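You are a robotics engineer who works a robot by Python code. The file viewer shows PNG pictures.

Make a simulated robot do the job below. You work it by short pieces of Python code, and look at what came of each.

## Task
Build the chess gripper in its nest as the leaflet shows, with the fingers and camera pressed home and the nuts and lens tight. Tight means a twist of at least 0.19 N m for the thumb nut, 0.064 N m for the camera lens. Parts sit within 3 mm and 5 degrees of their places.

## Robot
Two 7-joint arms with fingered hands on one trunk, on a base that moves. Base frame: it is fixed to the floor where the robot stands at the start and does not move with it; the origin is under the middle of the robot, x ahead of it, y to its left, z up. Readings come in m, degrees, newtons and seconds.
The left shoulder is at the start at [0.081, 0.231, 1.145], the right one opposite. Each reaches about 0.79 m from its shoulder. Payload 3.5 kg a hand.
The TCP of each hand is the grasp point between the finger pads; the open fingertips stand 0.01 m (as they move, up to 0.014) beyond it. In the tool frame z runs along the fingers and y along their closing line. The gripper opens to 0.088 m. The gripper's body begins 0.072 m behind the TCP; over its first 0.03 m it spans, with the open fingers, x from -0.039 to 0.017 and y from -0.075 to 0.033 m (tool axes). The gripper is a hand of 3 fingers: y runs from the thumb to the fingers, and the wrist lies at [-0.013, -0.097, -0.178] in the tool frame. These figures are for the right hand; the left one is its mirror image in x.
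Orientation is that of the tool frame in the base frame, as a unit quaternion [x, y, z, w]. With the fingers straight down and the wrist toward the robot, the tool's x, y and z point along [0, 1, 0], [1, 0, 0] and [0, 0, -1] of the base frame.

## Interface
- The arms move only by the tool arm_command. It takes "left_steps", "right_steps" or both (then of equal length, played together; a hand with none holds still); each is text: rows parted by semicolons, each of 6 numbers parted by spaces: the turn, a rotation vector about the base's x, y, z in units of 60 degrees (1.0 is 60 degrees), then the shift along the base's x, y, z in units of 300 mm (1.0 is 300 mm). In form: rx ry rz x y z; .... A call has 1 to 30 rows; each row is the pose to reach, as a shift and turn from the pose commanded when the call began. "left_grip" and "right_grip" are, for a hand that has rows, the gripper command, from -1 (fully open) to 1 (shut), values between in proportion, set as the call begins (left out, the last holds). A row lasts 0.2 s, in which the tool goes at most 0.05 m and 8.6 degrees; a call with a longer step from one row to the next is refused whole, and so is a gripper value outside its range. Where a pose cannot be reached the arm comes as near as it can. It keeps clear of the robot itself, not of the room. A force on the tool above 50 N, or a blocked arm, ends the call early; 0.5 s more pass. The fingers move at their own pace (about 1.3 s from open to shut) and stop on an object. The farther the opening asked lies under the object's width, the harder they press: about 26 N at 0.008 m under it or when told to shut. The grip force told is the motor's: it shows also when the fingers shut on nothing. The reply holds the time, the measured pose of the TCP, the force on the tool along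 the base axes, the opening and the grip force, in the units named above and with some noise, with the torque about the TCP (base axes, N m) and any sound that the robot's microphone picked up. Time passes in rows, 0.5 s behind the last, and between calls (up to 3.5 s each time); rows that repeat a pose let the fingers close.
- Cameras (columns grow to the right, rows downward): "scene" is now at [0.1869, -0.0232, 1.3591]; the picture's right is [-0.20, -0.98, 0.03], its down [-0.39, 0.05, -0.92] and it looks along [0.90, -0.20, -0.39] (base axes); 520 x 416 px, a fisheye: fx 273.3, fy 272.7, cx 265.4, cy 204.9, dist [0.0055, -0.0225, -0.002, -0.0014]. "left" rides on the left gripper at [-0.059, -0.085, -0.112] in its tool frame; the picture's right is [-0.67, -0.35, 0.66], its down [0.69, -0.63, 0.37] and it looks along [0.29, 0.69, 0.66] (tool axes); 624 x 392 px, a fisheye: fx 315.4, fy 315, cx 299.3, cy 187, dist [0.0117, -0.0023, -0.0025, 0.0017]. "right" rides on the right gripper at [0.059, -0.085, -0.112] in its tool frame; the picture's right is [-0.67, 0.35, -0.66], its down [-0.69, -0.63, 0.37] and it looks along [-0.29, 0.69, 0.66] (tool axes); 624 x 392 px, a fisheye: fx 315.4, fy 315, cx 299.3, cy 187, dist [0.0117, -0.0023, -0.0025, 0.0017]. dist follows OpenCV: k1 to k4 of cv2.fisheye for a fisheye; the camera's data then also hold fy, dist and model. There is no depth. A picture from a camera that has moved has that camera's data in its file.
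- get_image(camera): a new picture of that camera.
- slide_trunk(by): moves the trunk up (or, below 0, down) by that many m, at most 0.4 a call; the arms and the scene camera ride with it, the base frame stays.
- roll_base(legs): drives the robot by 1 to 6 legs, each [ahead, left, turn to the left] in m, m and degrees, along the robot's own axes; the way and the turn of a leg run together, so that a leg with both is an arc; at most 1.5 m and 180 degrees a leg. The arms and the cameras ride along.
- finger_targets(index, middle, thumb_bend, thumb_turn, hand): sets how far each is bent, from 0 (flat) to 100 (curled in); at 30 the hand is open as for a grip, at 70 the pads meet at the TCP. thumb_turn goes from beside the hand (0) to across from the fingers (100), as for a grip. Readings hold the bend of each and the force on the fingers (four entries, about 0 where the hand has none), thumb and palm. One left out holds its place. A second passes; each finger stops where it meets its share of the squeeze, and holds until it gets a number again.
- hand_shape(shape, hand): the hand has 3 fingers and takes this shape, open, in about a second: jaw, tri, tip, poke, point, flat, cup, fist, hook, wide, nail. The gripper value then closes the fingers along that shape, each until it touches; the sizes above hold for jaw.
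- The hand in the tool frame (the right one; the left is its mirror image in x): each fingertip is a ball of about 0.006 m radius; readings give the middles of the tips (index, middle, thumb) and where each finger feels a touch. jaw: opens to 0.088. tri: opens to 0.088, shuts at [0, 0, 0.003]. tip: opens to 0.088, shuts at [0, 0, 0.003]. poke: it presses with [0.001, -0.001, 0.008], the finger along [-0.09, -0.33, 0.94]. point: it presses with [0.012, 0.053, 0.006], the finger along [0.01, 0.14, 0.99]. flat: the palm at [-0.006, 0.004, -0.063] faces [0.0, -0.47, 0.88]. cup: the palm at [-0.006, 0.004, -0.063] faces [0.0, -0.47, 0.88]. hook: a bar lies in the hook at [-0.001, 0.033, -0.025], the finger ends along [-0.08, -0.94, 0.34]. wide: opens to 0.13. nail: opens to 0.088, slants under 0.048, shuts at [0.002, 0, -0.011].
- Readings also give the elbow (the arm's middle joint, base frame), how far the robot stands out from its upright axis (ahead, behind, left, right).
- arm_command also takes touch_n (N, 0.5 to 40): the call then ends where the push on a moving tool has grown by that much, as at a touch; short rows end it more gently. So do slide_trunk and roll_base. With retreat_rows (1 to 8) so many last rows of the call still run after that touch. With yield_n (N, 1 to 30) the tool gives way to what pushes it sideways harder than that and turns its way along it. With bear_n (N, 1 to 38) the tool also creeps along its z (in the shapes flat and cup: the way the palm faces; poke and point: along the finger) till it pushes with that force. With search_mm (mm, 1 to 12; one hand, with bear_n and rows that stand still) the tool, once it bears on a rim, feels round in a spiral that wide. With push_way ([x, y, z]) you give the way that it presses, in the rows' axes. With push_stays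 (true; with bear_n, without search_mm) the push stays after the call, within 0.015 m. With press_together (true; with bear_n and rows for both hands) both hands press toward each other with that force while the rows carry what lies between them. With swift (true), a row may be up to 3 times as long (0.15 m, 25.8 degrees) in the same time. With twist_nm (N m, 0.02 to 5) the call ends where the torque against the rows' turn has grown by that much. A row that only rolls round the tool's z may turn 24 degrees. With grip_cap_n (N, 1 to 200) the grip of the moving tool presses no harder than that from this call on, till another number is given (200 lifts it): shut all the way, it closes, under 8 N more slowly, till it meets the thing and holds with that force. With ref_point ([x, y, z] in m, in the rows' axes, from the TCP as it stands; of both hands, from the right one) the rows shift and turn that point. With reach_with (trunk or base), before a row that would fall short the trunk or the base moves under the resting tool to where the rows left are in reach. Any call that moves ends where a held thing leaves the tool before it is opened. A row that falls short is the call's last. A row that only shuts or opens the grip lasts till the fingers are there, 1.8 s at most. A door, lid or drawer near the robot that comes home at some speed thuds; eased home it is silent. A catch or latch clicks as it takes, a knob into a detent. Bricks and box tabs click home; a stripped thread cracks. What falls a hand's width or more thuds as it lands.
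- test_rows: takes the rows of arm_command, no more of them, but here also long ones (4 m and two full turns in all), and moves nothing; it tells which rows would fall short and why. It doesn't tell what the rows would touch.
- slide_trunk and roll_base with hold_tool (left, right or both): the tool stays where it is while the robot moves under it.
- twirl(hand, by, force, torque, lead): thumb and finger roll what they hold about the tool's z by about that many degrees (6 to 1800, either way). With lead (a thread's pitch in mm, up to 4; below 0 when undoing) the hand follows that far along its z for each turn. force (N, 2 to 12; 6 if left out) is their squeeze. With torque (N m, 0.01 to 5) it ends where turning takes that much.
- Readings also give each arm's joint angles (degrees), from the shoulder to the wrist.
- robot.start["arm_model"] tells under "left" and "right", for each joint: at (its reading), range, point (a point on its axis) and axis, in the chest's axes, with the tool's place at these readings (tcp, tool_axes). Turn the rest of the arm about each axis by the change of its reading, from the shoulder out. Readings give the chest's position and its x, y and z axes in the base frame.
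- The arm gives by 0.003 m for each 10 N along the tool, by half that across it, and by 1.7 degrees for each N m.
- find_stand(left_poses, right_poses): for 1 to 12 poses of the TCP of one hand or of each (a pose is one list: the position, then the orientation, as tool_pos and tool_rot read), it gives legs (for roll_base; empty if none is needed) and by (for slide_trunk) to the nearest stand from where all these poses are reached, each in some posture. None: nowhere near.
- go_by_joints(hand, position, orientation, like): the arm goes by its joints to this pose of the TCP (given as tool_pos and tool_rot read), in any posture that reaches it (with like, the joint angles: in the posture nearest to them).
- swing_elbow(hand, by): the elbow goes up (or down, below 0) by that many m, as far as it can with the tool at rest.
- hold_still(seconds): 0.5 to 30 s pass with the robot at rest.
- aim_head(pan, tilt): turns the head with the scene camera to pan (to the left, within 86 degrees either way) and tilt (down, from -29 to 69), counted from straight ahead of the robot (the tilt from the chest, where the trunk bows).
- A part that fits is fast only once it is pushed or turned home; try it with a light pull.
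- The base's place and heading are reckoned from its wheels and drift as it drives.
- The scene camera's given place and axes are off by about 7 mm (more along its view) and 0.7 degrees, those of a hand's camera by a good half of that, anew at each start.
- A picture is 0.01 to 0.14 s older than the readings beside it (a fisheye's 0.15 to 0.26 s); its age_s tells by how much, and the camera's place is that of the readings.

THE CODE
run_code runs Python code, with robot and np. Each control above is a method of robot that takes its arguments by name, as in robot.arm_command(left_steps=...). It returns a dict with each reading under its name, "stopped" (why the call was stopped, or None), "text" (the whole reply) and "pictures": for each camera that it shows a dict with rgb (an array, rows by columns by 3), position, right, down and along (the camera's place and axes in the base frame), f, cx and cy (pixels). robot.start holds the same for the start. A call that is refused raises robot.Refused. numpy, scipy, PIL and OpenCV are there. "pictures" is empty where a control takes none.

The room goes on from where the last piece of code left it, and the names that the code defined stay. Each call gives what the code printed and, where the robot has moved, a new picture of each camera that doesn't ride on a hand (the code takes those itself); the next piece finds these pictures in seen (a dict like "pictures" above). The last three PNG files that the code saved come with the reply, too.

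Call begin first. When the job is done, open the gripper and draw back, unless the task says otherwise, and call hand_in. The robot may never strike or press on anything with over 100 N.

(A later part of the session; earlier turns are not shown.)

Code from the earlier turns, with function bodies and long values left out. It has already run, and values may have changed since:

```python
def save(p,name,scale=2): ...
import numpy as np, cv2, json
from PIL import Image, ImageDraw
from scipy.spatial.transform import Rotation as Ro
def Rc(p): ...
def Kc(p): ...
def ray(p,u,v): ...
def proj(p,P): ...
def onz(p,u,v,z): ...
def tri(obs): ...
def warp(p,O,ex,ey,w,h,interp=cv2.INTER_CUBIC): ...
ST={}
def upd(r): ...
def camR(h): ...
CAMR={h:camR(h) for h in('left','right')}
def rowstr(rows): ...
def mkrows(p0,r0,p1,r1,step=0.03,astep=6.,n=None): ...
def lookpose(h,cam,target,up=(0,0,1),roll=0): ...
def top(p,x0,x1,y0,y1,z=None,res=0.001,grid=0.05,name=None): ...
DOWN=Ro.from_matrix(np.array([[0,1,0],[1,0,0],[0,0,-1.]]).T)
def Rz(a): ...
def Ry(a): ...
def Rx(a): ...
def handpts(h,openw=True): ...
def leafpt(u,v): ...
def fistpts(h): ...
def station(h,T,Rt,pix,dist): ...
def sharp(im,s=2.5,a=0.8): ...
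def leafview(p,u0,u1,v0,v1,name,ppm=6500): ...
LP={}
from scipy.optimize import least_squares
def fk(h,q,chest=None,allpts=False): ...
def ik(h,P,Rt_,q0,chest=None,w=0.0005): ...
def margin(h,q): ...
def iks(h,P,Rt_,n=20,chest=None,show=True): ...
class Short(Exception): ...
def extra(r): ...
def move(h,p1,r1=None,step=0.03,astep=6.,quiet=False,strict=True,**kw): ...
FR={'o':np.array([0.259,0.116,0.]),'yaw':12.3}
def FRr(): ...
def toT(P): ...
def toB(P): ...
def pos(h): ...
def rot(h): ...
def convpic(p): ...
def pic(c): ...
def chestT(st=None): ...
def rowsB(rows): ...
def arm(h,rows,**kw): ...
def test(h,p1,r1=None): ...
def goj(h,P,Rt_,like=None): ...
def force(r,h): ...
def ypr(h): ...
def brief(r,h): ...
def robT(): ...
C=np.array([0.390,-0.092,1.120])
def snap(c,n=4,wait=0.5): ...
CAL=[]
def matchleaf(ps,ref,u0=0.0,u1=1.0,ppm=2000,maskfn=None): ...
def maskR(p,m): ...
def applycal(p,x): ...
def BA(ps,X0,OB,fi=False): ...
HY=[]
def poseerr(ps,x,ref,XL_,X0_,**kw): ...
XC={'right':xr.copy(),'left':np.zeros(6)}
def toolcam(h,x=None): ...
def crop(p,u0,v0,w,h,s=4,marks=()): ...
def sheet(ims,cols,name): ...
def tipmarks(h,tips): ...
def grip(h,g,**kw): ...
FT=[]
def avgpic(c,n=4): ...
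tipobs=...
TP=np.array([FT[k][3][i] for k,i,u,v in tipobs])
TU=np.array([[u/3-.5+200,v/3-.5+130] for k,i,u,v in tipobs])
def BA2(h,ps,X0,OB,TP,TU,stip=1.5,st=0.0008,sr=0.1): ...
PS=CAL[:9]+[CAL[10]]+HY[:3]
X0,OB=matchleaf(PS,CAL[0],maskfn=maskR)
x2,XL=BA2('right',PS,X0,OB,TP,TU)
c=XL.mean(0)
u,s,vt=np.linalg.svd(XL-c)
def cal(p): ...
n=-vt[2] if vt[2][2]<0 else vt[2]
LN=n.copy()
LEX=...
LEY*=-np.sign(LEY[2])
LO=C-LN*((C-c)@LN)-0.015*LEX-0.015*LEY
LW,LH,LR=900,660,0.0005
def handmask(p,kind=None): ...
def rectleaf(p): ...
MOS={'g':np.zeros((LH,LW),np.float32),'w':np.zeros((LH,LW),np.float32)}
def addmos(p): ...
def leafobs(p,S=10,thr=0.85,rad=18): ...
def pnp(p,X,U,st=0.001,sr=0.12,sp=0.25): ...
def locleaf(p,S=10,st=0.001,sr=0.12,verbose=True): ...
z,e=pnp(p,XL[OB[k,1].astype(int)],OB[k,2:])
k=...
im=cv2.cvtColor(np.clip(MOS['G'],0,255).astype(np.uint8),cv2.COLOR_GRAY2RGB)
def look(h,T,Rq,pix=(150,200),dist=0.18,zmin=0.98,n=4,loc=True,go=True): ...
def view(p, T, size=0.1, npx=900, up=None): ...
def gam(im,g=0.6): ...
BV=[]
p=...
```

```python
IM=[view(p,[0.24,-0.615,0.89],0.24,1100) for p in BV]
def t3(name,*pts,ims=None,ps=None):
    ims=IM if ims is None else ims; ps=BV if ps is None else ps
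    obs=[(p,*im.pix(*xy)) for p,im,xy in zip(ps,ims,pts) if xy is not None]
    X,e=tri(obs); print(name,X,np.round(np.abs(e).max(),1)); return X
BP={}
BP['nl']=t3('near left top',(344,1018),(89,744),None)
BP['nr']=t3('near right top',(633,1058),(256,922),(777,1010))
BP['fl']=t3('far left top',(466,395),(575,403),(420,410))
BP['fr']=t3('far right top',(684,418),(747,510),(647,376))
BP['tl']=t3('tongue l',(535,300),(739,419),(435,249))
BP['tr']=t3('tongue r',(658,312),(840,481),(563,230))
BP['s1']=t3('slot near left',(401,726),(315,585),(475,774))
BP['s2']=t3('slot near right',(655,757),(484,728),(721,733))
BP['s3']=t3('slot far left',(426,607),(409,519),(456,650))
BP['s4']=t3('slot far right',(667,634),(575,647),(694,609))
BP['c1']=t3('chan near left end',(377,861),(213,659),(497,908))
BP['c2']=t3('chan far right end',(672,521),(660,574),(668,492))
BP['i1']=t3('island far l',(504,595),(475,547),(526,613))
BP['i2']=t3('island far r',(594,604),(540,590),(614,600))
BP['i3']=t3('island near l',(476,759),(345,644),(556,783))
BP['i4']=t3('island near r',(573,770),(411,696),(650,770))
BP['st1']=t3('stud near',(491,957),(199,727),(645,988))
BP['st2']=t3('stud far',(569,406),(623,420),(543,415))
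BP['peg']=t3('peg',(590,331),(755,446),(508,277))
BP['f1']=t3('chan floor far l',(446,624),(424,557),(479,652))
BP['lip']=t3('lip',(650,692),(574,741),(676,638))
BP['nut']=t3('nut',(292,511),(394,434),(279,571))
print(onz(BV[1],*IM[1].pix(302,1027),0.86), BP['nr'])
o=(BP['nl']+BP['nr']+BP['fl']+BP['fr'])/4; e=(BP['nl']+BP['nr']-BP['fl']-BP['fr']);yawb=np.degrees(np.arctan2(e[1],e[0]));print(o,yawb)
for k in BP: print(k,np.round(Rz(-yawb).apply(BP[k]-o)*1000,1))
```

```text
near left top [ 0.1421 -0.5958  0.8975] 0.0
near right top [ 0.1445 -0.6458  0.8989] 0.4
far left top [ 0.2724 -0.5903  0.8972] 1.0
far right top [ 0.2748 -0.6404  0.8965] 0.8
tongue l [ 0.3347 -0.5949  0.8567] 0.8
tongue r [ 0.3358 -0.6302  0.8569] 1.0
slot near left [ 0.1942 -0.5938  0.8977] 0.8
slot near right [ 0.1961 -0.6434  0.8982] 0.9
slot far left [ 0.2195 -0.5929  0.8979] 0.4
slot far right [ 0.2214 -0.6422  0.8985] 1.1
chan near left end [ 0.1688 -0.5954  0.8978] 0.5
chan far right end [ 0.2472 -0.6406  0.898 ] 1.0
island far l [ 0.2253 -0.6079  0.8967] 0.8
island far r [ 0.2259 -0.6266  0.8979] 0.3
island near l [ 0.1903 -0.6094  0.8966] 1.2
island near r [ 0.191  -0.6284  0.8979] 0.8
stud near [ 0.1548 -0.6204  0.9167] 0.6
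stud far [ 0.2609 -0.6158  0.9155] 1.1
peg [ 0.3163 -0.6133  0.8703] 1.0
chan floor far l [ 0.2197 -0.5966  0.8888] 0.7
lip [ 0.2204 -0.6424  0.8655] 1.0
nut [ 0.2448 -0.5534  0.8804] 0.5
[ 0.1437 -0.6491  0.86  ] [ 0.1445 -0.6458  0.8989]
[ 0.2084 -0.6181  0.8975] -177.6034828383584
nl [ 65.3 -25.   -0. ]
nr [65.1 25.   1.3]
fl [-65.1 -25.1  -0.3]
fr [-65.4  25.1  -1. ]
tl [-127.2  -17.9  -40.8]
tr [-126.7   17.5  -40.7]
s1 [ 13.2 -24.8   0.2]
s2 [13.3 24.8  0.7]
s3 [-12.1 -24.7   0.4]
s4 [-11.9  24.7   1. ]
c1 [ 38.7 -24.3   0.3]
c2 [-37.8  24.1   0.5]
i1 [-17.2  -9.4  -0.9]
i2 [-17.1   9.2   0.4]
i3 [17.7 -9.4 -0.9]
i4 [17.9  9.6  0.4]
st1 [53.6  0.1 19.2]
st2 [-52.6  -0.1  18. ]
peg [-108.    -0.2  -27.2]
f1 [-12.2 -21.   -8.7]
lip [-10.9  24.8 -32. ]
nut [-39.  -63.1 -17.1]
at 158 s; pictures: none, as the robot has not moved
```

```python
from scipy.ndimage import map_coordinates
from scipy.spatial import ConvexHull
# models in mm; prim: ('box',x0,x1,y0,y1,z0,z1) ('cyl',cx,cy,r,z0,z1) ('prism',bottom pts,top pts); '-box','-cyl' cut
def pverts(pr):
    if pr[0] in('box','-box'):
        _,x0,x1,y0,y1,z0,z1=pr; b=[[x0,y0],[x1,y0],[x1,y1],[x0,y1]]
        return np.c_[b,[z0]*4].astype(float),np.c_[b,[z1]*4].astype(float)
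    return np.array(pr[1],float),np.array(pr[2],float)
def inside(prims,P):
    m=np.zeros(P.shape[:-1],bool);x,y,z=P[...,0],P[...,1],P[...,2]
    for pr in prims:
        t=pr[0].lstrip('-')
        if t=='box': k=(x>min(pr[1:3]))&(x<max(pr[1:3]))&(y>min(pr[3:5]))&(y<max(pr[3:5]))&(z>pr[5])&(z<pr[6])
        elif t=='cyl': k=((x-pr[1])**2+(y-pr[2])**2<pr[3]**2)&(z>pr[4])&(z<pr[5])
        else:
            E=ConvexHull(np.r_[pverts(pr)]).equations; k=(P@E[:,:3].T+E[:,3]<0).all(-1)
        m=m&~k if pr[0][0]=='-' else m|k
    return m
def esamples(prims,cam,ns=None,step=1.5):
    Ps=[];Ts=[];Ss=[];N=[];it=iter(ns) if ns is not None else None
    def cnt(L):
        n=next(it) if it is not None else max(1,int(L/step)); N.append(n); return n
    def seg(a,b,s=0):
        L=np.linalg.norm(b-a)+1e-9;n=cnt(L);t=(np.arange(n)+.5)/n
        Ps.append(a+t[:,None]*(b-a));Ts.append(np.tile((b-a)/L,(n,1)));Ss.append(np.full(n,s))
    for pr in prims:
        if pr[0] in('cyl','-cyl'):
            _,cx,cy,r,z0,z1=pr
            for z in(z0,z1):
                n=cnt(max(2*np.pi*r,12*step));a=np.arange(n)*2*np.pi/n
                Ps.append(np.c_[cx+r*np.cos(a),cy+r*np.sin(a),np.full(n,z)]);Ts.append(np.c_[-np.sin(a),np.cos(a),0*a]);Ss.append(np.zeros(n))
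            if pr[0]=='cyl':
                d=cam[:2]-[cx,cy];a0=np.arctan2(d[1],d[0]);da=np.arccos(min(1,r/np.linalg.norm(d)))
                for a in(a0+da,a0-da): seg(np.array([cx+r*np.cos(a),cy+r*np.sin(a),z0]),np.array([cx+r*np.cos(a),cy+r*np.sin(a),z1]),1)
        else:
            b,t=pverts(pr);n=len(b)
            for i in range(n): seg(b[i],b[(i+1)%n]);seg(t[i],t[(i+1)%n]);seg(b[i],t[i])
    return np.concatenate(Ps),np.concatenate(Ts),np.concatenate(Ss),N
class Obj:
    def __init__(s,fn,dims,t,R): s.fn=fn;s.d=dict(dims);s.t=np.array(t,float);s.R=R if isinstance(R,Ro) else Rz(R)
    def prims(s): return s.fn(s.d)
    def W(s,P): return s.t+(np.asarray(P,float)/1000)@s.R.as_matrix().T
    def L(s,P): return (np.asarray(P,float)-s.t)@s.R.as_matrix()*1000
    def copy(s): return Obj(s.fn,s.d,s.t,s.R)
    def ypr(s): return np.round(s.R.as_euler('ZYX',degrees=True),2)
    def __repr__(s): return 't %s ypr %s'%(np.round(s.t,4),s.ypr())
def visible(o,p,occ=(),step=1.5,usemask=True):
    pr=o.prims();cam=o.L(p['position']);P,T,S,N=esamples(pr,cam,step=step)
    a=np.cross(T,[0.3,0.5,0.81]);a/=np.linalg.norm(a,axis=1)[:,None];b=np.cross(T,a)
    an=np.arange(16)*np.pi/8+0.05
    c=inside(pr,P[:,None]+0.3*(np.cos(an)[None,:,None]*a[:,None]+np.sin(an)[None,:,None]*b[:,None])).sum(1)
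    ok=((c>0)&(c<7))|((c>9)&(c<16))|((S==1)&(c<12))
    uv=proj(p,o.W(P));H,Wd=p['rgb'].shape[:2]
    ok&=(uv[:,0]>4)&(uv[:,0]<Wd-5)&(uv[:,1]>4)&(uv[:,1]<H-5)
    if usemask:
        m=p['mask'] if 'mask' in p else handmask(p)
        ok&=m[np.clip(uv[:,1],0,H-1).astype(int),np.clip(uv[:,0],0,Wd-1).astype(int)]>0
    I=np.where(ok)[0];d=cam-P[I];d/=np.linalg.norm(d,axis=1)[:,None]
    s=np.r_[np.arange(0.6,12,0.6),np.arange(12,100,1.5)]
    Q=P[I][:,None]+d[:,None]*s[None,:,None]+0.02
    ins=inside(pr,Q); ins[S[I]==1,:4]=False; hid=ins.any(1)
    for oo in occ:
        if oo is not o: hid|=inside(oo.prims(),oo.L(o.W(Q))).any(1)
    return I[~hid],N
def gimg(p):
    if '_g' not in p: p['_g']=[cv2.GaussianBlur(255*(p['rgb'][...,k].astype(np.float32)/255)**0.7,(0,0),0.5) for k in range(3)]
    return p['_g']
def measure(p,uv,nr,R,thr=4):
    s=np.arange(-R-1,R+1.01,0.25);G=gimg(p);tg=np.c_[-nr[:,1],nr[:,0]]
    g2=0
    for ch in G:
        pr=0
        for k in(-1,0,1):
            Q=uv[:,None]+nr[:,None]*s[None,:,None]+k*tg[:,None]
            pr=pr+map_coordinates(ch,[Q[...,1],Q[...,0]],order=1,mode='nearest')/3
        g2=g2+(pr[:,4:]-pr[:,:-4])**2
    g=np.sqrt(g2/3);s=s[2:-2]
    pk=np.zeros_like(g,bool);pk[:,1:-1]=(g[:,1:-1]>=g[:,2:])&(g[:,1:-1]>g[:,:-2])
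    sc=np.where(pk,np.sqrt(g)*np.exp(-0.5*(s/(0.8*R))**2),0);j=np.clip(sc.argmax(1),1,len(s)-2);i=np.arange(len(uv))
    a,b,c=g[i,j-1],g[i,j],g[i,j+1];off=s[j]+0.25*np.clip((a-c)/(2*(a-2*b+c)-1e-9),-1,1)
    w=np.where((sc.max(1)>0)&(b>thr),np.clip(b/20,0.2,1),0)
    return off,w
def fit(objs,ps,free,occ=(),Rs=(4,2.5,1.5),camfree=None,pts=None,verbose=True,step=1.5,prior=None):
    # free: per object list of names from x y z rz rx ry and dims. camfree: (sigma t, sigma deg) lets each view's pose move
    prior=prior or {}
    if isinstance(objs,Obj): objs=[objs];free=[free]
    free=[f.split() if isinstance(f,str) else f for f in free]
    idx=[(k,n) for k,f in enumerate(free) for n in f];nc=6*len(ps) if camfree else 0
    def mk(z):
        os_=[o.copy() for o in objs];rv=np.zeros((len(objs),3))
        for (k,n),v in zip(idx,z):
            if n in('x','y','z'): os_[k].t['xyz'.index(n)]+=v/1000
            elif n in('rx','ry','rz'): rv[k,'xyz'.index(n[1])]+=v
            else: os_[k].d[n]+=v
        for o,r in zip(os_,rv): o.R=Ro.from_rotvec(r,degrees=True)*o.R
        qs=ps
        if camfree:
            E=z[len(idx):].reshape(-1,6);qs=[applycal(p,np.r_[np.radians(e[:3]),e[3:]/1000]) for p,e in zip(ps,E)]
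        return os_,qs
    for p in ps: gimg(p)
    z=np.zeros(len(idx)+nc)
    sg=np.r_[[prior.get(n,5.) for k,n in idx],([camfree[1]]*3+[camfree[0]*1000]*3)*len(ps) if camfree else []]
    for R in Rs:
        os_,qs=mk(z);D=[]
        for j,p in enumerate(qs):
            for k,o in enumerate(os_):
                I,N=visible(o,p,list(occ)+os_,step)
                if len(I)==0: continue
                P,T,_,_=esamples(o.prims(),o.L(p['position']),N)
                uv=proj(p,o.W(P[I]));t=proj(p,o.W(P[I]+0.2*T[I]))-uv;tn=np.linalg.norm(t,axis=1);t/=tn[:,None]+1e-9;nr=np.c_[-t[:,1],t[:,0]]
                off,w=measure(p,uv,nr,R);w=w*np.clip(tn/np.median(tn),0,1);g=w>0
                D.append((j,k,I[g],N,uv[g]+nr[g]*off[g,None],nr[g],w[g]))
        def raw(z):
            os_,qs=mk(z);r=[]
            for j,k,I,N,U,nr,w in D:
                o=os_[k];P=esamples(o.prims(),o.L(qs[j]['position']),N)[0]
                r.append(((proj(qs[j],o.W(P[I]))-U)*nr).sum(1))
            if pts:
                for q,xu in zip(qs,pts):
                    if xu is not None and len(xu[0]): r.append((proj(q,xu[0])-xu[1]).ravel())
            return np.concatenate(r)
        w=np.concatenate([d[6] for d in D]);ne=len(w);r0=raw(z);w=np.r_[w,np.full(len(r0)-ne,2.5)]
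        Jm=np.stack([(raw(z+0.01*e)-r0)/0.01 for e in np.eye(len(z))],1);dz=np.zeros(len(z))
        for it in range(12):
            r=r0+Jm@dz;ww=w**2/(1+(r/(0.22*R))**2)/0.8**2
            Hh=Jm.T@(Jm*ww[:,None])+np.diag(1/sg**2);dz=-np.linalg.solve(Hh,Jm.T@(ww*r0)+z/sg**2)
        z=z+dz
    os_,qs=mk(z);sd=np.sqrt(np.diag(np.linalg.inv(Hh)))
    for o,o2 in zip(objs,os_): o.t,o.R,o.d=o2.t,o2.R,o2.d
    if verbose:
        print('fit n',ne,'med',round(np.median(np.abs(r[:ne])),2),'; '.join('%s%+.2f±%.2f'%(n,v,s) if n in('x','y','z','rx','ry','rz') else '%s=%.1f±%.1f'%(n,objs[k].d[n],s) for (k,n),v,s in zip(idx,z,sd)))
        for o,f in zip(objs,free):
            if f: print('   ',o)
        if camfree: print('    cam',[np.round((q['position']-p['position'])*1000,1).tolist() for p,q in zip(ps,qs)])
    return qs
def overlay(p,objs,T,size=0.1,npx=700,g=0.65,occ=(),cols=('red','lime','yellow','magenta','cyan'),up=None,usemask=False,step=0.8):
    im=gam(view(p,T,size,npx,up),g);d=ImageDraw.Draw(im)
    if isinstance(objs,Obj): objs=[objs]
    for k,o in enumerate(objs):
        I,N=visible(o,p,list(occ)+list(objs),step,usemask)
        if len(I)==0: continue
        P=esamples(o.prims(),o.L(p['position']),N)[0][I]
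        for x,y in im.P2(o.W(P)): d.rectangle([x-.5,y-.5,x+.5,y+.5],fill=cols[k%len(cols)])
    return im
def mbase(d):
    H,hw,L,s,c,zf=d['H'],d['hw'],d['L'],d['s'],d['c'],d['zf']; pr=[]
    pr+=[('box',-L,L,-hw,hw,-H,0),('box',-d['tl'],-L+1,-d['tw'],d['tw'],-H,-d['tz'])]
    pr+=[('-box',-s,s,-hw,hw,-d['zl'],0),('-box',-s,s,-d['sw'],d['sw'],-d['zs'],-d['zl']+0.01),('-box',-c,c,-d['cw'],d['cw'],-zf,0)]
    for g in(1,-1): pr+=[('box',g*d['i0'],g*(c+0.5),-d['iw'],d['iw'],-zf,-d['iz']),('cyl',g*d['st'],0,d['sr'],0,d['sh'])]
    pr+=[('box',-d['px']-d['pw'],-d['px']+d['pw'],-d['pw'],d['pw'],-d['tz'],-d['pz'])]
    return pr
base=Obj(mbase,dict(H=48.5,hw=25,L=65,s=12.5,c=38.2,zf=8.5,tl=127,tw=17.8,tz=40.8,zl=33,zs=36,sw=22,cw=21,i0=17.4,iw=9.4,iz=0.5,st=53,sr=3,sh=18.5,px=108,pw=6,pz=27),[0.2084,-0.6181,0.8977],-177.6)
BV2=fit(base,BV,'x y z rz '+' '.join(base.d),camfree=(0.0007,0.07),Rs=(3,2,1.5,1.5))
sheet([overlay(p,base,[0.24,-0.615,0.88],0.22,800) for p in BV2[:2]],2,'a.png')
```

```text
fit n 3023 med 0.22 x-0.65±0.55; y+0.11±0.50; z+1.28±1.26; rz+0.03±0.05; H=47.8±0.4; hw=24.9±0.2; L=64.7±0.4; s=12.6±0.1; c=38.3±0.2; zf=10.2±0.2; tl=126.6±0.9; tw=17.8±0.2; tz=40.4±0.6; zl=35.5±0.4; zs=40.4±0.4; sw=23.0±0.2; cw=20.7±0.1; i0=17.3±0.1; iw=8.9±0.1; iz=0.6±0.2; st=53.0±0.3; sr=2.7±0.1; sh=17.2±0.3; px=108.2±0.8; pw=5.9±0.1; pz=29.3±0.6
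    t [ 0.2078 -0.618   0.899 ] ypr [-177.57    0.      0.  ]
    cam [[0.1, -0.1, 0.3], [0.1, -0.1, 0.5], [-0.2, 0.3, -0.9]]
at 158 s; pictures: a.png
```

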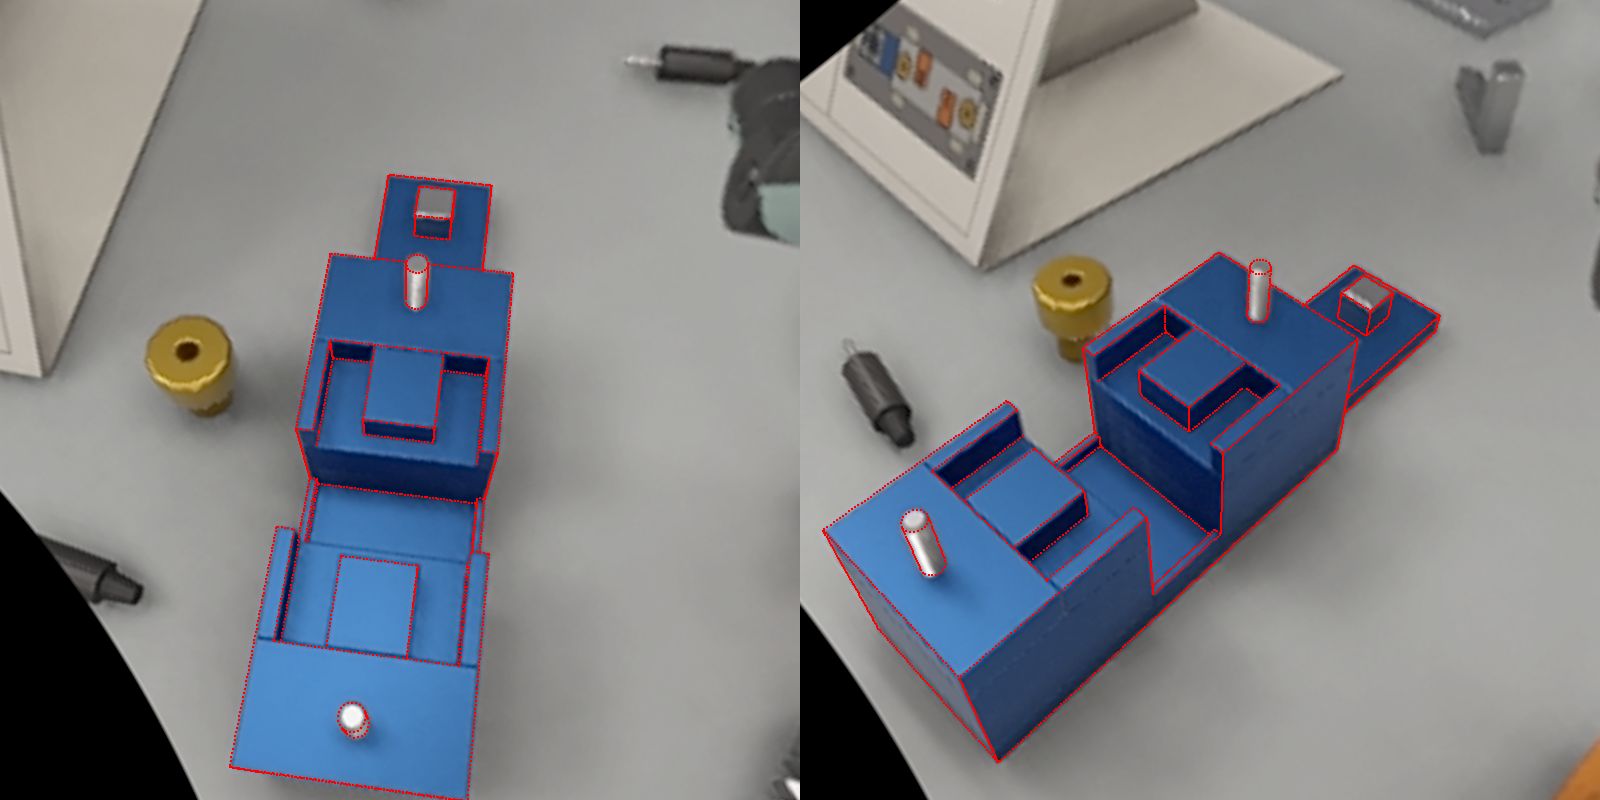

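```python
ZT=0.850
PV=[]
for T,Rq,pix in[([0.20,-0.735,0.87],Rz(0)*DOWN,(140,200)),([0.20,-0.735,0.87],Rz(50)*Ry(-12)*DOWN,(170,170)),([0.20,-0.735,0.87],Rz(-25)*Ry(-15)*DOWN,(170,170))]:
    t=look('right',T,Rq,pix,0.17,0.965,go=False); print(t,test('right',t,Rq))
    PV.append(look('right',T,Rq,pix,0.17,0.965,loc=False))
print(ST['right_joint angles'],toT(ST['right_elbow']))
for p,nm in zip(PV,'abc'): gam(view(p,[0.205,-0.735,0.87],0.15,1000)).save(nm+'.png')
```

```text
[ 0.1905 -0.8046  0.965 ] every row is in reach
[ 0.2054 -0.8369  0.965 ] every row is in reach
[ 0.0945 -0.7629  0.965 ] right hand would fall short: row 11, 12, 13 (row 11: joint 4 at its end (1 is at the shoulder); short by 0.009 m and 4.0 degrees; the last pose is in reach with the trunk moved by 0.05 m; with reach_with the robot looks for a place from which the rows are in reach)
r t 167.5 pos [ 0.1168 -0.7794  0.9643] ypr [ -9.3 -14.3  -0.2] F [-0.1  0.4 -0.4] M [-0.03 -0.01 -0.01] w 0.0807 ff 0.0 q [-16, 60, 0, 143, 38, -80, 77] stop None
    > right hand out of reach, approached as far as the arm can: row 13 (row 13: joint 4 at its end (1 is at the shoulder); short by 0.004 m and 2.0 degrees)
   err mm [ 22.3 -16.4  -0.7] deg 15.63
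Traceback (most recent call last):
  File "code30", line 6, in <module>
    PV.append(look('right',T,Rq,pix,0.17,0.965,loc=False))
              ~~~~^^^^^^^^^^^^^^^^^^^^^^^^^^^^^^^^^^^^^^^
  File "code27", line 7, in look
    move(h,t,Rq,quiet=True,step=0.025,astep=5)
    ~~~~^^^^^^^^^^^^^^^^^^^^^^^^^^^^^^^^^^^^^^
  File "code11", line 23, in move
    if bad and strict and 'touch_n' not in kw: raise Short()
                                               ^^^^^^^^^^^^^
Short
at 168 s; pictures: scene
```

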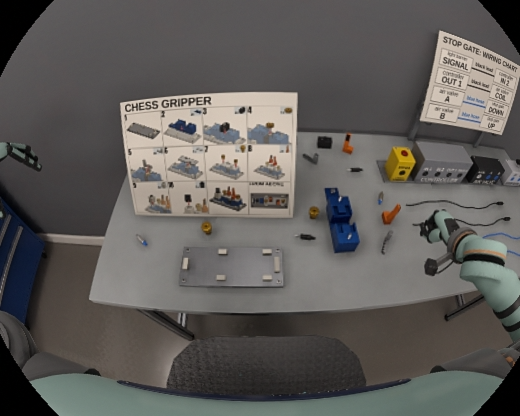

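```python
_move0=move
def move(h,p1,r1=None,pre=True,**kw):
    if pre and kw.get('strict',True):
        t=test(h,p1,r1)
        if 'every row' not in t: print('NOT MOVED:',np.round(p1,3),t); raise Short()
    return _move0(h,p1,r1,**kw)
print(ST['right_fingertips'],ST['right_bend'],toT(ST['right_elbow']))
PV.append(cal(snap('right')))
for p,nm in zip(PV,'abc'): gam(view(p,[0.205,-0.735,0.87],0.15,1000)).save(nm+'.png')
```

```text
[[0.0052, -0.0042, -0.0487], [-0.008, -0.0061, -0.0477], [0.0157, 0.0153, -0.0164]] [100.0, 100.0, 86.0, 85.0] [-0.252  -0.9378  1.0801]
at 168 s; pictures: scene, a.png, b.png, c.png
```

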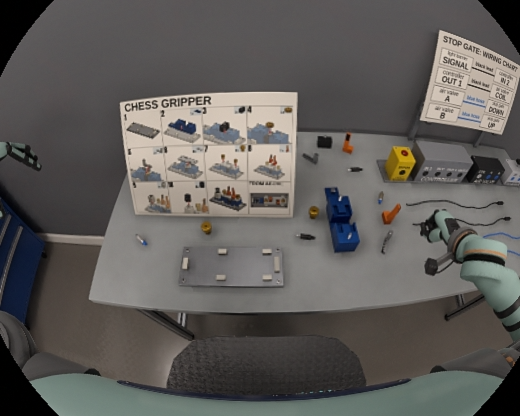

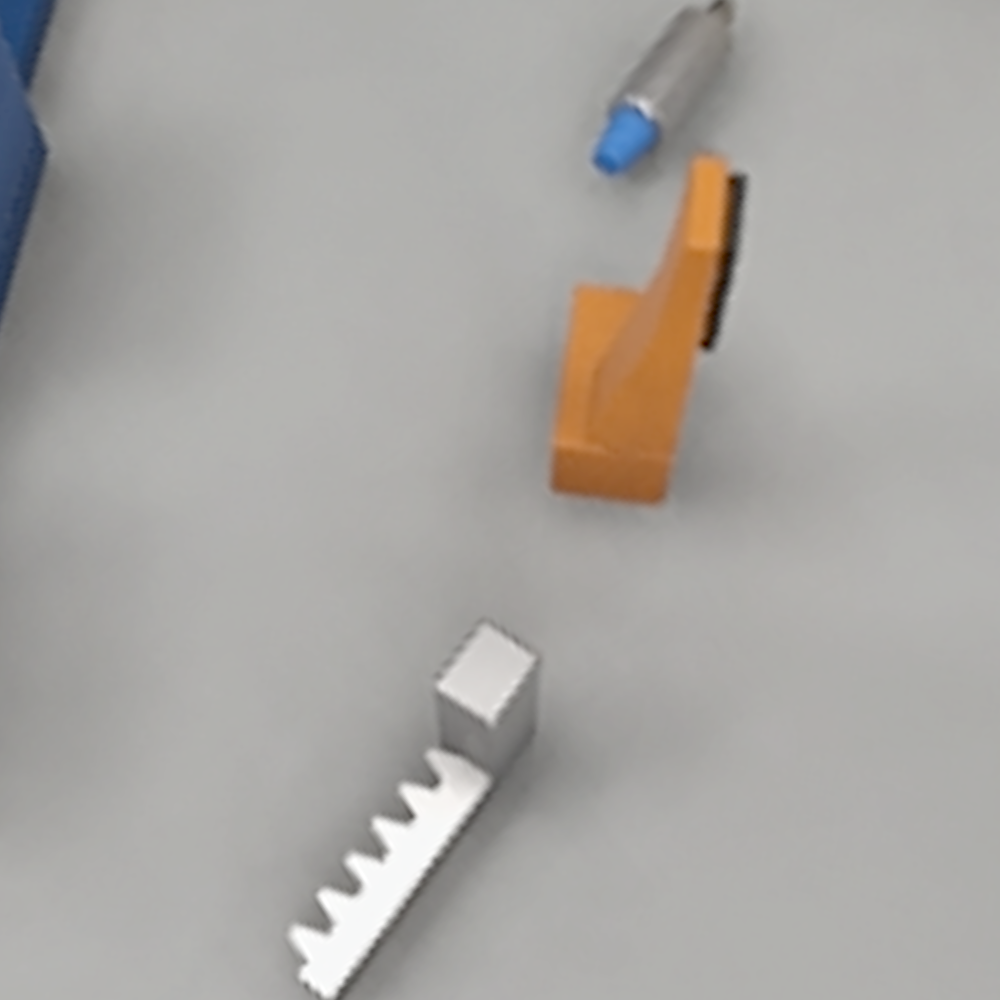

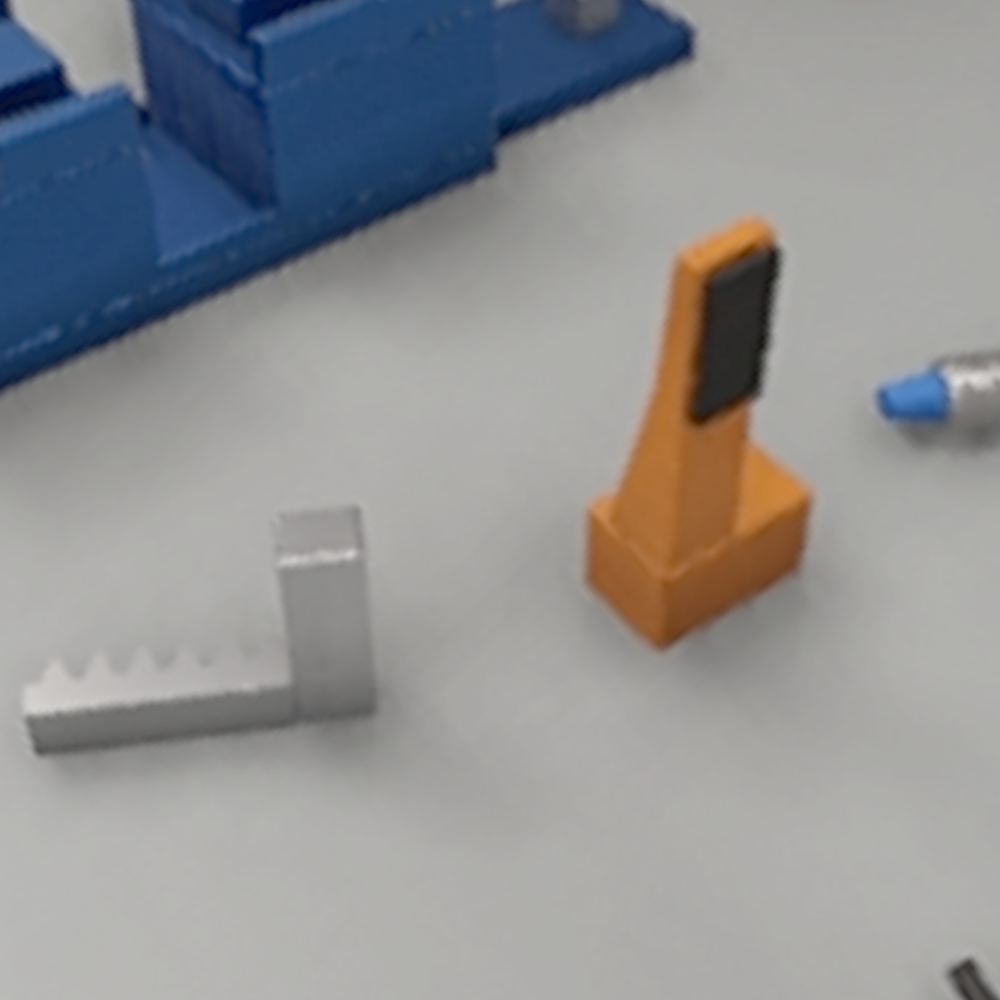

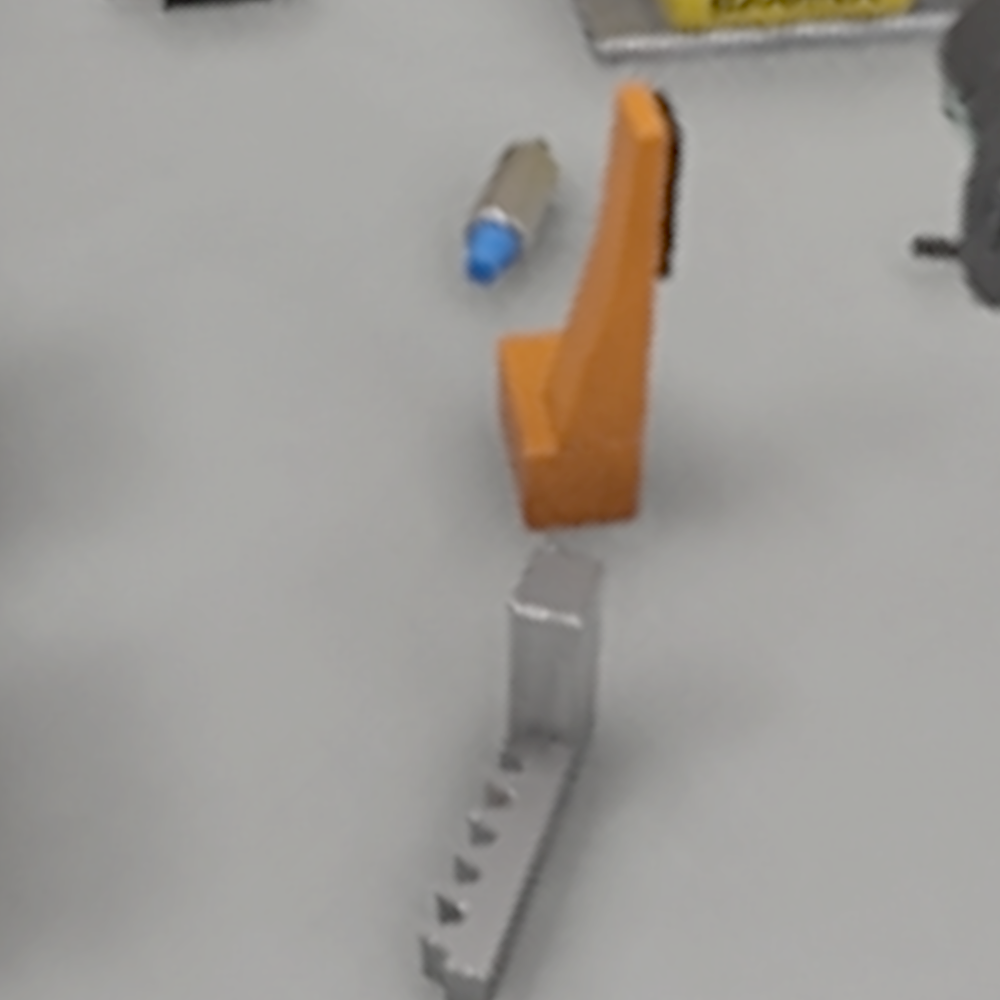

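```python
IP=[view(p,[0.205,-0.735,0.87],0.15,1000) for p in PV]
base.t[2]=0.8983; base.d['H']=48.3
PV2=fit([base],PV,[''],camfree=(0.0008,0.07),Rs=(3,2,1.5))
def t3p(name,*pts): return t3(name,*pts,ims=IP,ps=PV2)
F={}
F['a']=t3p('f bottom near pad',(664,502),(662,648),(636,517))
F['b']=t3p('f bottom near back',(551,491),(586,580),(530,528))
F['c']=t3p('f top near back',(553,448),(589,508),(524,456))
F['d']=t3p('f top far back',(575,285),None,(498,340))
F['e']=t3p('f top near pad',(674,455),(664,572),None)
F['t1']=t3p('tip near back',(689,246),(678,259),(632,134))
F['t2']=t3p('tip near pad',(722,250),(694,272),(664,137))
F['t3']=t3p('tip far back',(695,153),(752,215),(617,85))
F['pad']=t3p('pad bottom near',(716,349),(701,424),(672,276))
F['far']=onz(PV2[1],*IP[1].pix(801,568),ZT)
F['fart']=onz(PV2[1],*IP[1].pix(812,497),F['c'][2])
F['bl']=onz(PV2[1],*IP[1].pix(616,520),F['c'][2]);F['bl2']=onz(PV2[1],*IP[1].pix(734,535),F['c'][2])
e=F['d']-F['c'];yf=np.degrees(np.arctan2(e[1],e[0]));print(yf)
for k in F: print(k,np.round(Rz(-yf).apply(F[k]-F['a'])*1000,1))
K={}
K['p1']=t3p('post',(489,620),(358,506),(553,543))
K['p2']=t3p('post',(541,657),(363,556),(604,560))
K['p3']=t3p('post',(492,726),(279,563),(581,621))
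K['p4']=t3p('post',(434,686),(274,514),(510,601))
K['j']=t3p('junction',(490,778),(291,677),(581,747))
K['end']=t3p('end',(326,998),(27,714),(488,976))
K['bot']=onz(PV2[1],*IP[1].pix(377,712),ZT);K['bot2']=onz(PV2[1],*IP[1].pix(38,754),ZT)
for i,xy in enumerate([(431,749),(402,784),(376,818),(349,852),(322,888),(292,926)]): K['t%d'%i]=onz(PV2[0],*IP[0].pix(*xy),K['j'][2])
for i,xy in enumerate([(447,788),(419,823),(393,857),(366,891),(338,926),(310,962)]): K['r%d'%i]=onz(PV2[0],*IP[0].pix(*xy),K['j'][2])
e=K['j']-K['end'];yk=np.degrees(np.arctan2(e[1],e[0]));print(yk)
for k in K: print(k,np.round(Rz(-yk).apply(K[k]-K['bot'])*1000,1))
```

```text
fit n 2719 med 0.22 
    cam [[-0.8, -0.3, 1.9], [-0.0, -1.2, 1.2], [-0.1, 0.0, 0.7]]
f bottom near pad [ 0.2183 -0.7602  0.8504] 0.5
f bottom near back [ 0.2175 -0.742   0.8508] 0.5
f top near back [ 0.2178 -0.7414  0.8663] 0.9
f top far back [ 0.2472 -0.7413  0.867 ] 0.0
f top near pad [ 0.2172 -0.7604  0.8688] 0.0
tip near back [ 0.2183 -0.7562  0.9228] 1.4
tip near pad [ 0.2176 -0.7602  0.9231] 0.8
tip far back [ 0.231  -0.7559  0.9237] 0.3
pad bottom near [ 0.2188 -0.7629  0.8987] 0.5
0.2934411096703982
a [0. 0. 0.]
b [-0.7 18.2  0.4]
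c [-0.4 18.8 15.9]
d [29.  18.8 16.6]
e [-1.1 -0.2 18.4]
t1 [ 0.   4.  72.4]
t2 [-0.7  0.  72.7]
t3 [12.7  4.2 73.3]
pad [ 0.4 -2.7 48.3]
far [29.5  0.2 -0.4]
fart [29.1  0.1 15.9]
bl [ 1.6 14.1 15.9]
bl2 [13.9  1.1 15.9]
post [ 0.1795 -0.7379  0.8862] 0.8
post [ 0.1759 -0.7449  0.8849] 0.6
post [ 0.1656 -0.7398  0.8851] 0.6
post [ 0.1699 -0.7314  0.8853] 0.8
junction [ 0.165  -0.7398  0.861 ] 0.8
end [ 0.1318 -0.7222  0.8597] 1.0
-28.01271673770803
p1 [-0.5  7.2 36.2]
p2 [-0.3 -0.6 34.9]
p3 [-11.8  -1.   35.1]
p4 [-12.    8.5  35.3]
j [-12.4  -1.3  11. ]
end [-49.9  -1.3   9.7]
bot [0. 0. 0.]
bot2 [-49.7  -1.    0. ]
t0 [-14.3   8.5  11. ]
t1 [-21.    8.6  11. ]
t2 [-27.1   8.6  11. ]
t3 [-33.2   8.6  11. ]
t4 [-39.4   8.5  11. ]
t5 [-46.    8.6  11. ]
r0 [-17.6   3.   11. ]
r1 [-24.    3.2  11. ]
r2 [-30.1   3.2  11. ]
r3 [-36.1   3.3  11. ]
r4 [-42.2   3.4  11. ]
r5 [-48.2   3.4  11. ]
at 168 s; pictures: none, as the robot has not moved
```

```python
move('right',[0.20,-0.72,1.04],Rz(15)*DOWN,quiet=True)
goj('right',[0.20,-0.60,1.06],Rz(30)*DOWN,[60,62,-38,120,95,-105,70])
NV=[]
for T,Rq,pix,dist in[([0.11,-0.38,0.86],Rz(70)*DOWN,(150,170),0.20),([0.11,-0.36,0.86],Rz(25)*Ry(0)*DOWN,(110,190),0.19),([0.11,-0.33,0.86],Rz(40)*Ry(10)*DOWN,(110,190),0.18)]:
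    t=look('right',T,Rq,pix,dist,0.965,go=False); print(t,test('right',t,Rq))
    NV.append(look('right',T,Rq,pix,dist,0.965))
    print(ST['right_joint angles'],toT(ST['right_elbow']))
IN=[view(p,[0.11,-0.355,0.86],0.27,1000) for p in NV]
for im,nm in zip(IN,'abc'): im.save(nm+'.png')
```

```text
r t 171.5 pos [ 0.2008 -0.6015  1.0608] ypr [29.8 -0.1  0. ] F [ 0.6 -0.  -0.5] M [-0.   -0.01 -0.03] w 0.0807 ff 0.1 q [47, 61, -32, 128, 89, -95, 65] stop None
[ 0.1727 -0.4435  0.965 ] every row is in reach
loc n 80 med 0.05 rot [ 0.13 -0.16 -0.07] t [-1.  -0.1 -1.1]
[49.5, 35.1, -47.2, 112.6, 84.4, -84.6, 25.8] [ 0.0396 -0.79    1.0677]
[ 0.1457 -0.4437  0.965 ] every row is in reach
loc n 83 med 0.03 rot [ 0.06 -0.06 -0.03] t [-0.7 -0.2  0.7]
[45.4, 27.3, -52.6, 126.6, 63.5, -117.8, 94.2] [ 0.0272 -0.7607  1.0354]
[ 0.1801 -0.3901  0.965 ] every row is in reach
loc n 95 med 0.06 rot [-0.04 -0.02  0.02] t [ 0.2 -0.9  0.5]
[56.6, 19.7, -51.3, 105.1, 76.8, -109.3, 72.0] [ 0.0652 -0.7062  1.0694]
at 180 s; pictures: scene, a.png, b.png, c.png
```

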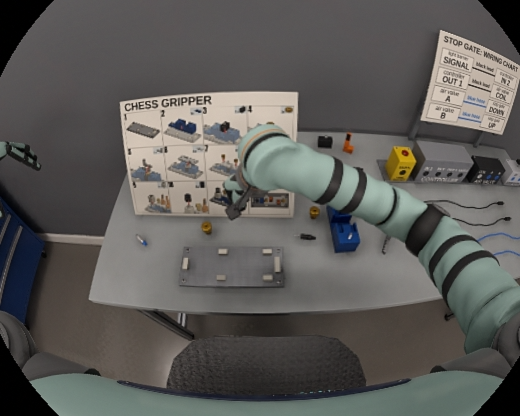

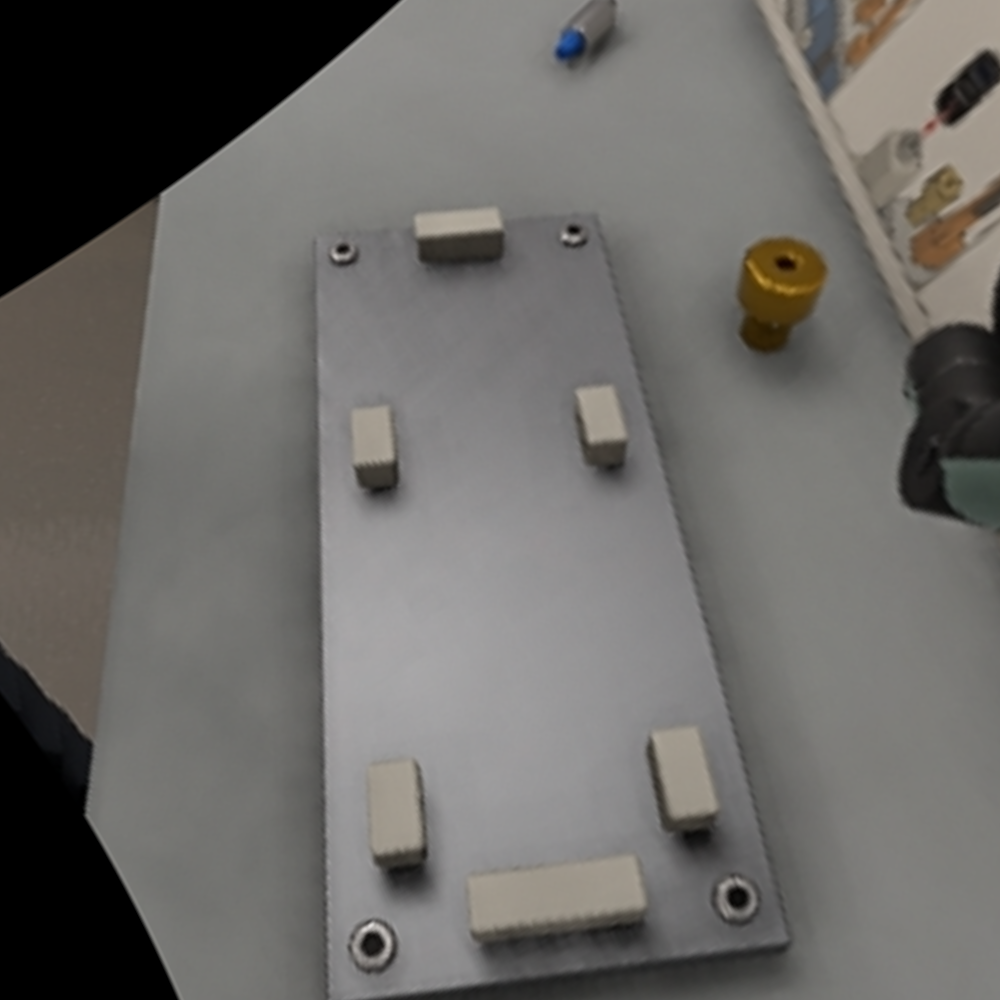

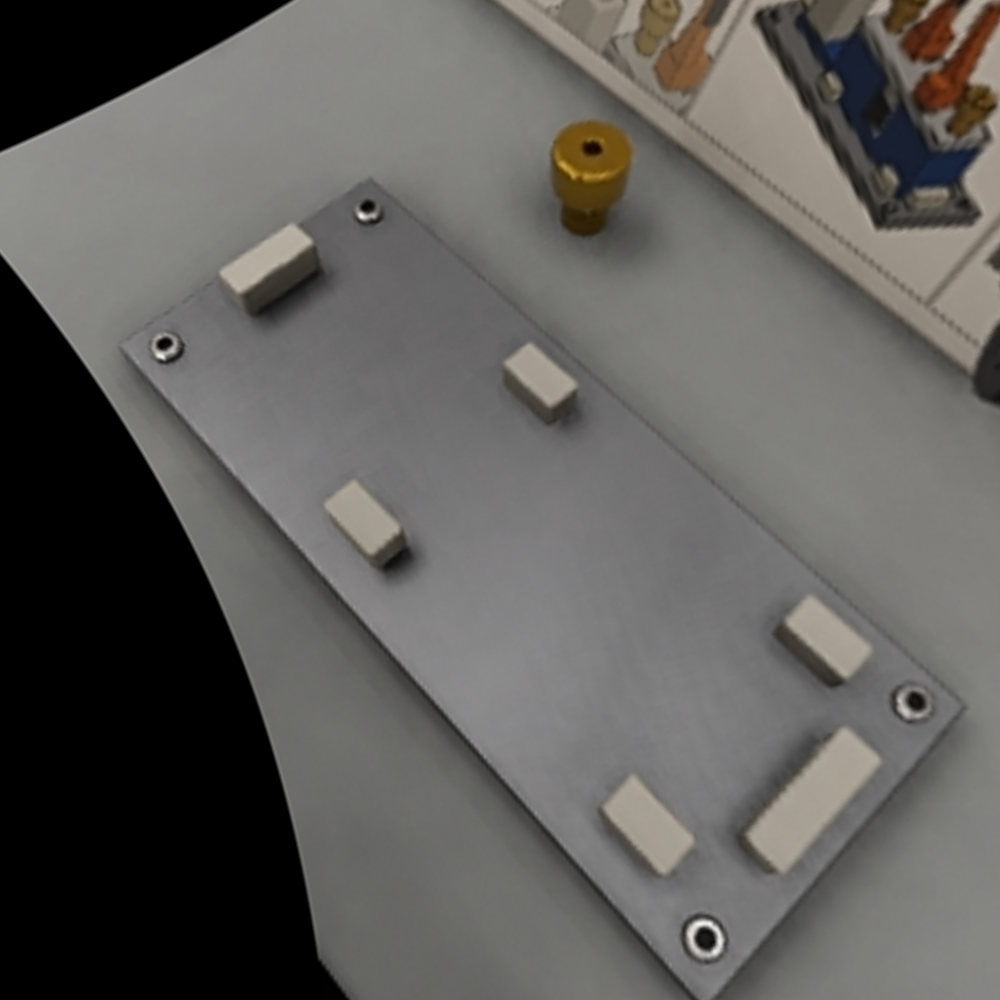

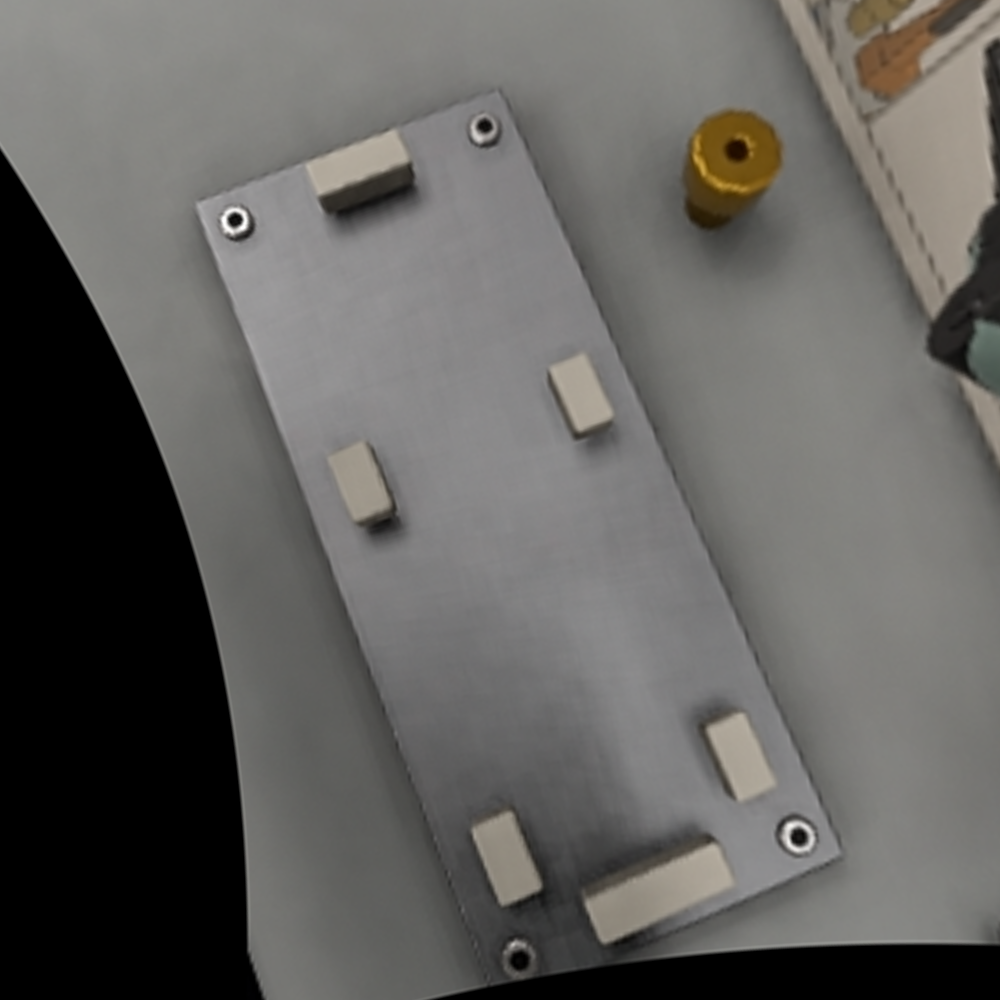

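```python
def t3n(name,*pts): return t3(name,*pts,ims=IN,ps=NV)
N_={}
N_['s1']=t3n('scr',(342,251),(165,345),(235,220));N_['s2']=t3n('scr',(573,233),(368,208),(484,126))
N_['s3']=t3n('scr',(372,944),(705,938),(520,960));N_['s4']=t3n('scr',(736,897),(914,701),(799,836))
N_['c1']=t3n('corner',(316,239),(121,346),(196,203));N_['c2']=t3n('corner',(596,212),(372,179),(499,90));N_['c4']=t3n('corner',(790,943),(967,707),(843,857))
N_['e1']=t3n('stop',(415,213),(220,273),(305,163));N_['e2']=t3n('stop',(499,207),(293,223),(395,129))
N_['f1']=t3n('side',(351,407),(324,506),(328,456));N_['f2']=t3n('side',(390,404),(355,479),(365,441))
N_['g1']=t3n('side',(609,384),(531,342),(583,351));N_['h1']=t3n('side',(717,814),(873,650),(777,786));N_['k1']=t3n('end',(645,908),(882,759),(734,885))
nutp=t3n('nut',(785,263),(592,148),(737,149))
o=(N_['s1']+N_['s2']+N_['s3']+N_['s4'])/4;e=N_['s3']+N_['s4']-N_['s1']-N_['s2'];yn=np.degrees(np.arctan2(e[1],e[0]));print(o,yn)
for k in N_: print(k,np.round(Rz(-yn).apply(N_[k]-o)*1000+[-31,0,0],1))
def mnest(d):
    pr=[('box',-d['x0'],d['x1'],-d['hw'],d['hw'],-d['th'],0)];h=d['h']
    for g in(1,-1):
        for x in(-d['bx'],d['bx']): pr.append(('box',x-d['bl'],x+d['bl'],g*d['gi'],g*d['go'],0,h))
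        for x in(-d['sx0'],d['sx1']): pr+=[('cyl',x,g*d['sy'],d['sr'],0,d['sh']),('-cyl',x,g*d['sy'],d['hr'],d['sh']-3,d['sh']+.01)]
    pr+=[('box',d['ri'],d['ro'],-d['rw'],d['rw'],0,h),('box',-d['lo'],-d['li'],-d['lw'],d['lw'],0,h)]
    return pr
nest=Obj(mnest,dict(x0=147,x1=85,hw=48,th=8,h=12,bx=50,bl=9,gi=26,go=36,sx0=136,sx1=74,sy=38,sr=4.5,hr=2,sh=2,ri=66,ro=76,rw=18,li=128,lo=138,lw=14),o+Rz(yn).apply([0.031,0,-0.002]),yn)
def mnut(d): return [('cyl',0,0,d['r1'],0,d['h1']),('cyl',0,0,d['r2'],d['h1']-.01,d['h2']),('-cyl',0,0,d['rh'],d['h2']-8,d['h2']+.01)]
nutA=Obj(mnut,dict(r1=8,h1=16,r2=12.5,h2=31,rh=3),[nutp[0],nutp[1],ZT],0)
sheet([overlay(p,[nest,nutA],[0.12,-0.355,0.86],0.27,800,g=0.9) for p in NV[:2]],2,'a.png')
```

```text
scr [ 0.0703 -0.2538  0.8628] 0.5
scr [ 0.1461 -0.253   0.8625] 0.3
scr [ 0.0717 -0.4631  0.8642] 0.3
scr [ 0.1471 -0.4625  0.8636] 0.3
corner [ 0.0612 -0.242   0.8586] 0.4
corner [ 0.1546 -0.2444  0.8629] 0.7
corner [ 0.1561 -0.472   0.8618] 0.4
stop [ 0.0946 -0.252   0.8739] 1.0
stop [ 0.1212 -0.2512  0.8734] 0.6
side [ 0.0722 -0.3303  0.8739] 1.3
side [ 0.0826 -0.3299  0.8737] 0.7
side [ 0.1438 -0.3293  0.8739] 0.9
side [ 0.1454 -0.4474  0.8719] 0.5
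end [ 0.1264 -0.4641  0.8728] 0.5
nut [ 0.2012 -0.2949  0.8811] 0.2
[ 0.1088 -0.3581  0.8633] -89.66190177212177
s1 [-135.5  -37.9   -0.4]
s2 [-135.9   37.9   -0.8]
s3 [ 73.8 -37.7   0.9]
s4 [73.6 37.7  0.3]
c1 [-147.4  -47.    -4.6]
c2 [-144.4   46.5   -0.3]
c4 [83.2 46.6 -1.5]
e1 [-137.2  -13.6   10.6]
e2 [-137.8   13.    10.2]
f1 [-59.  -36.4  10.7]
f2 [-59.3 -26.   10.4]
g1 [-59.6  35.1  10.6]
h1 [58.5 36.   8.6]
k1 [75.1 17.   9.5]
at 180 s; pictures: a.png
```

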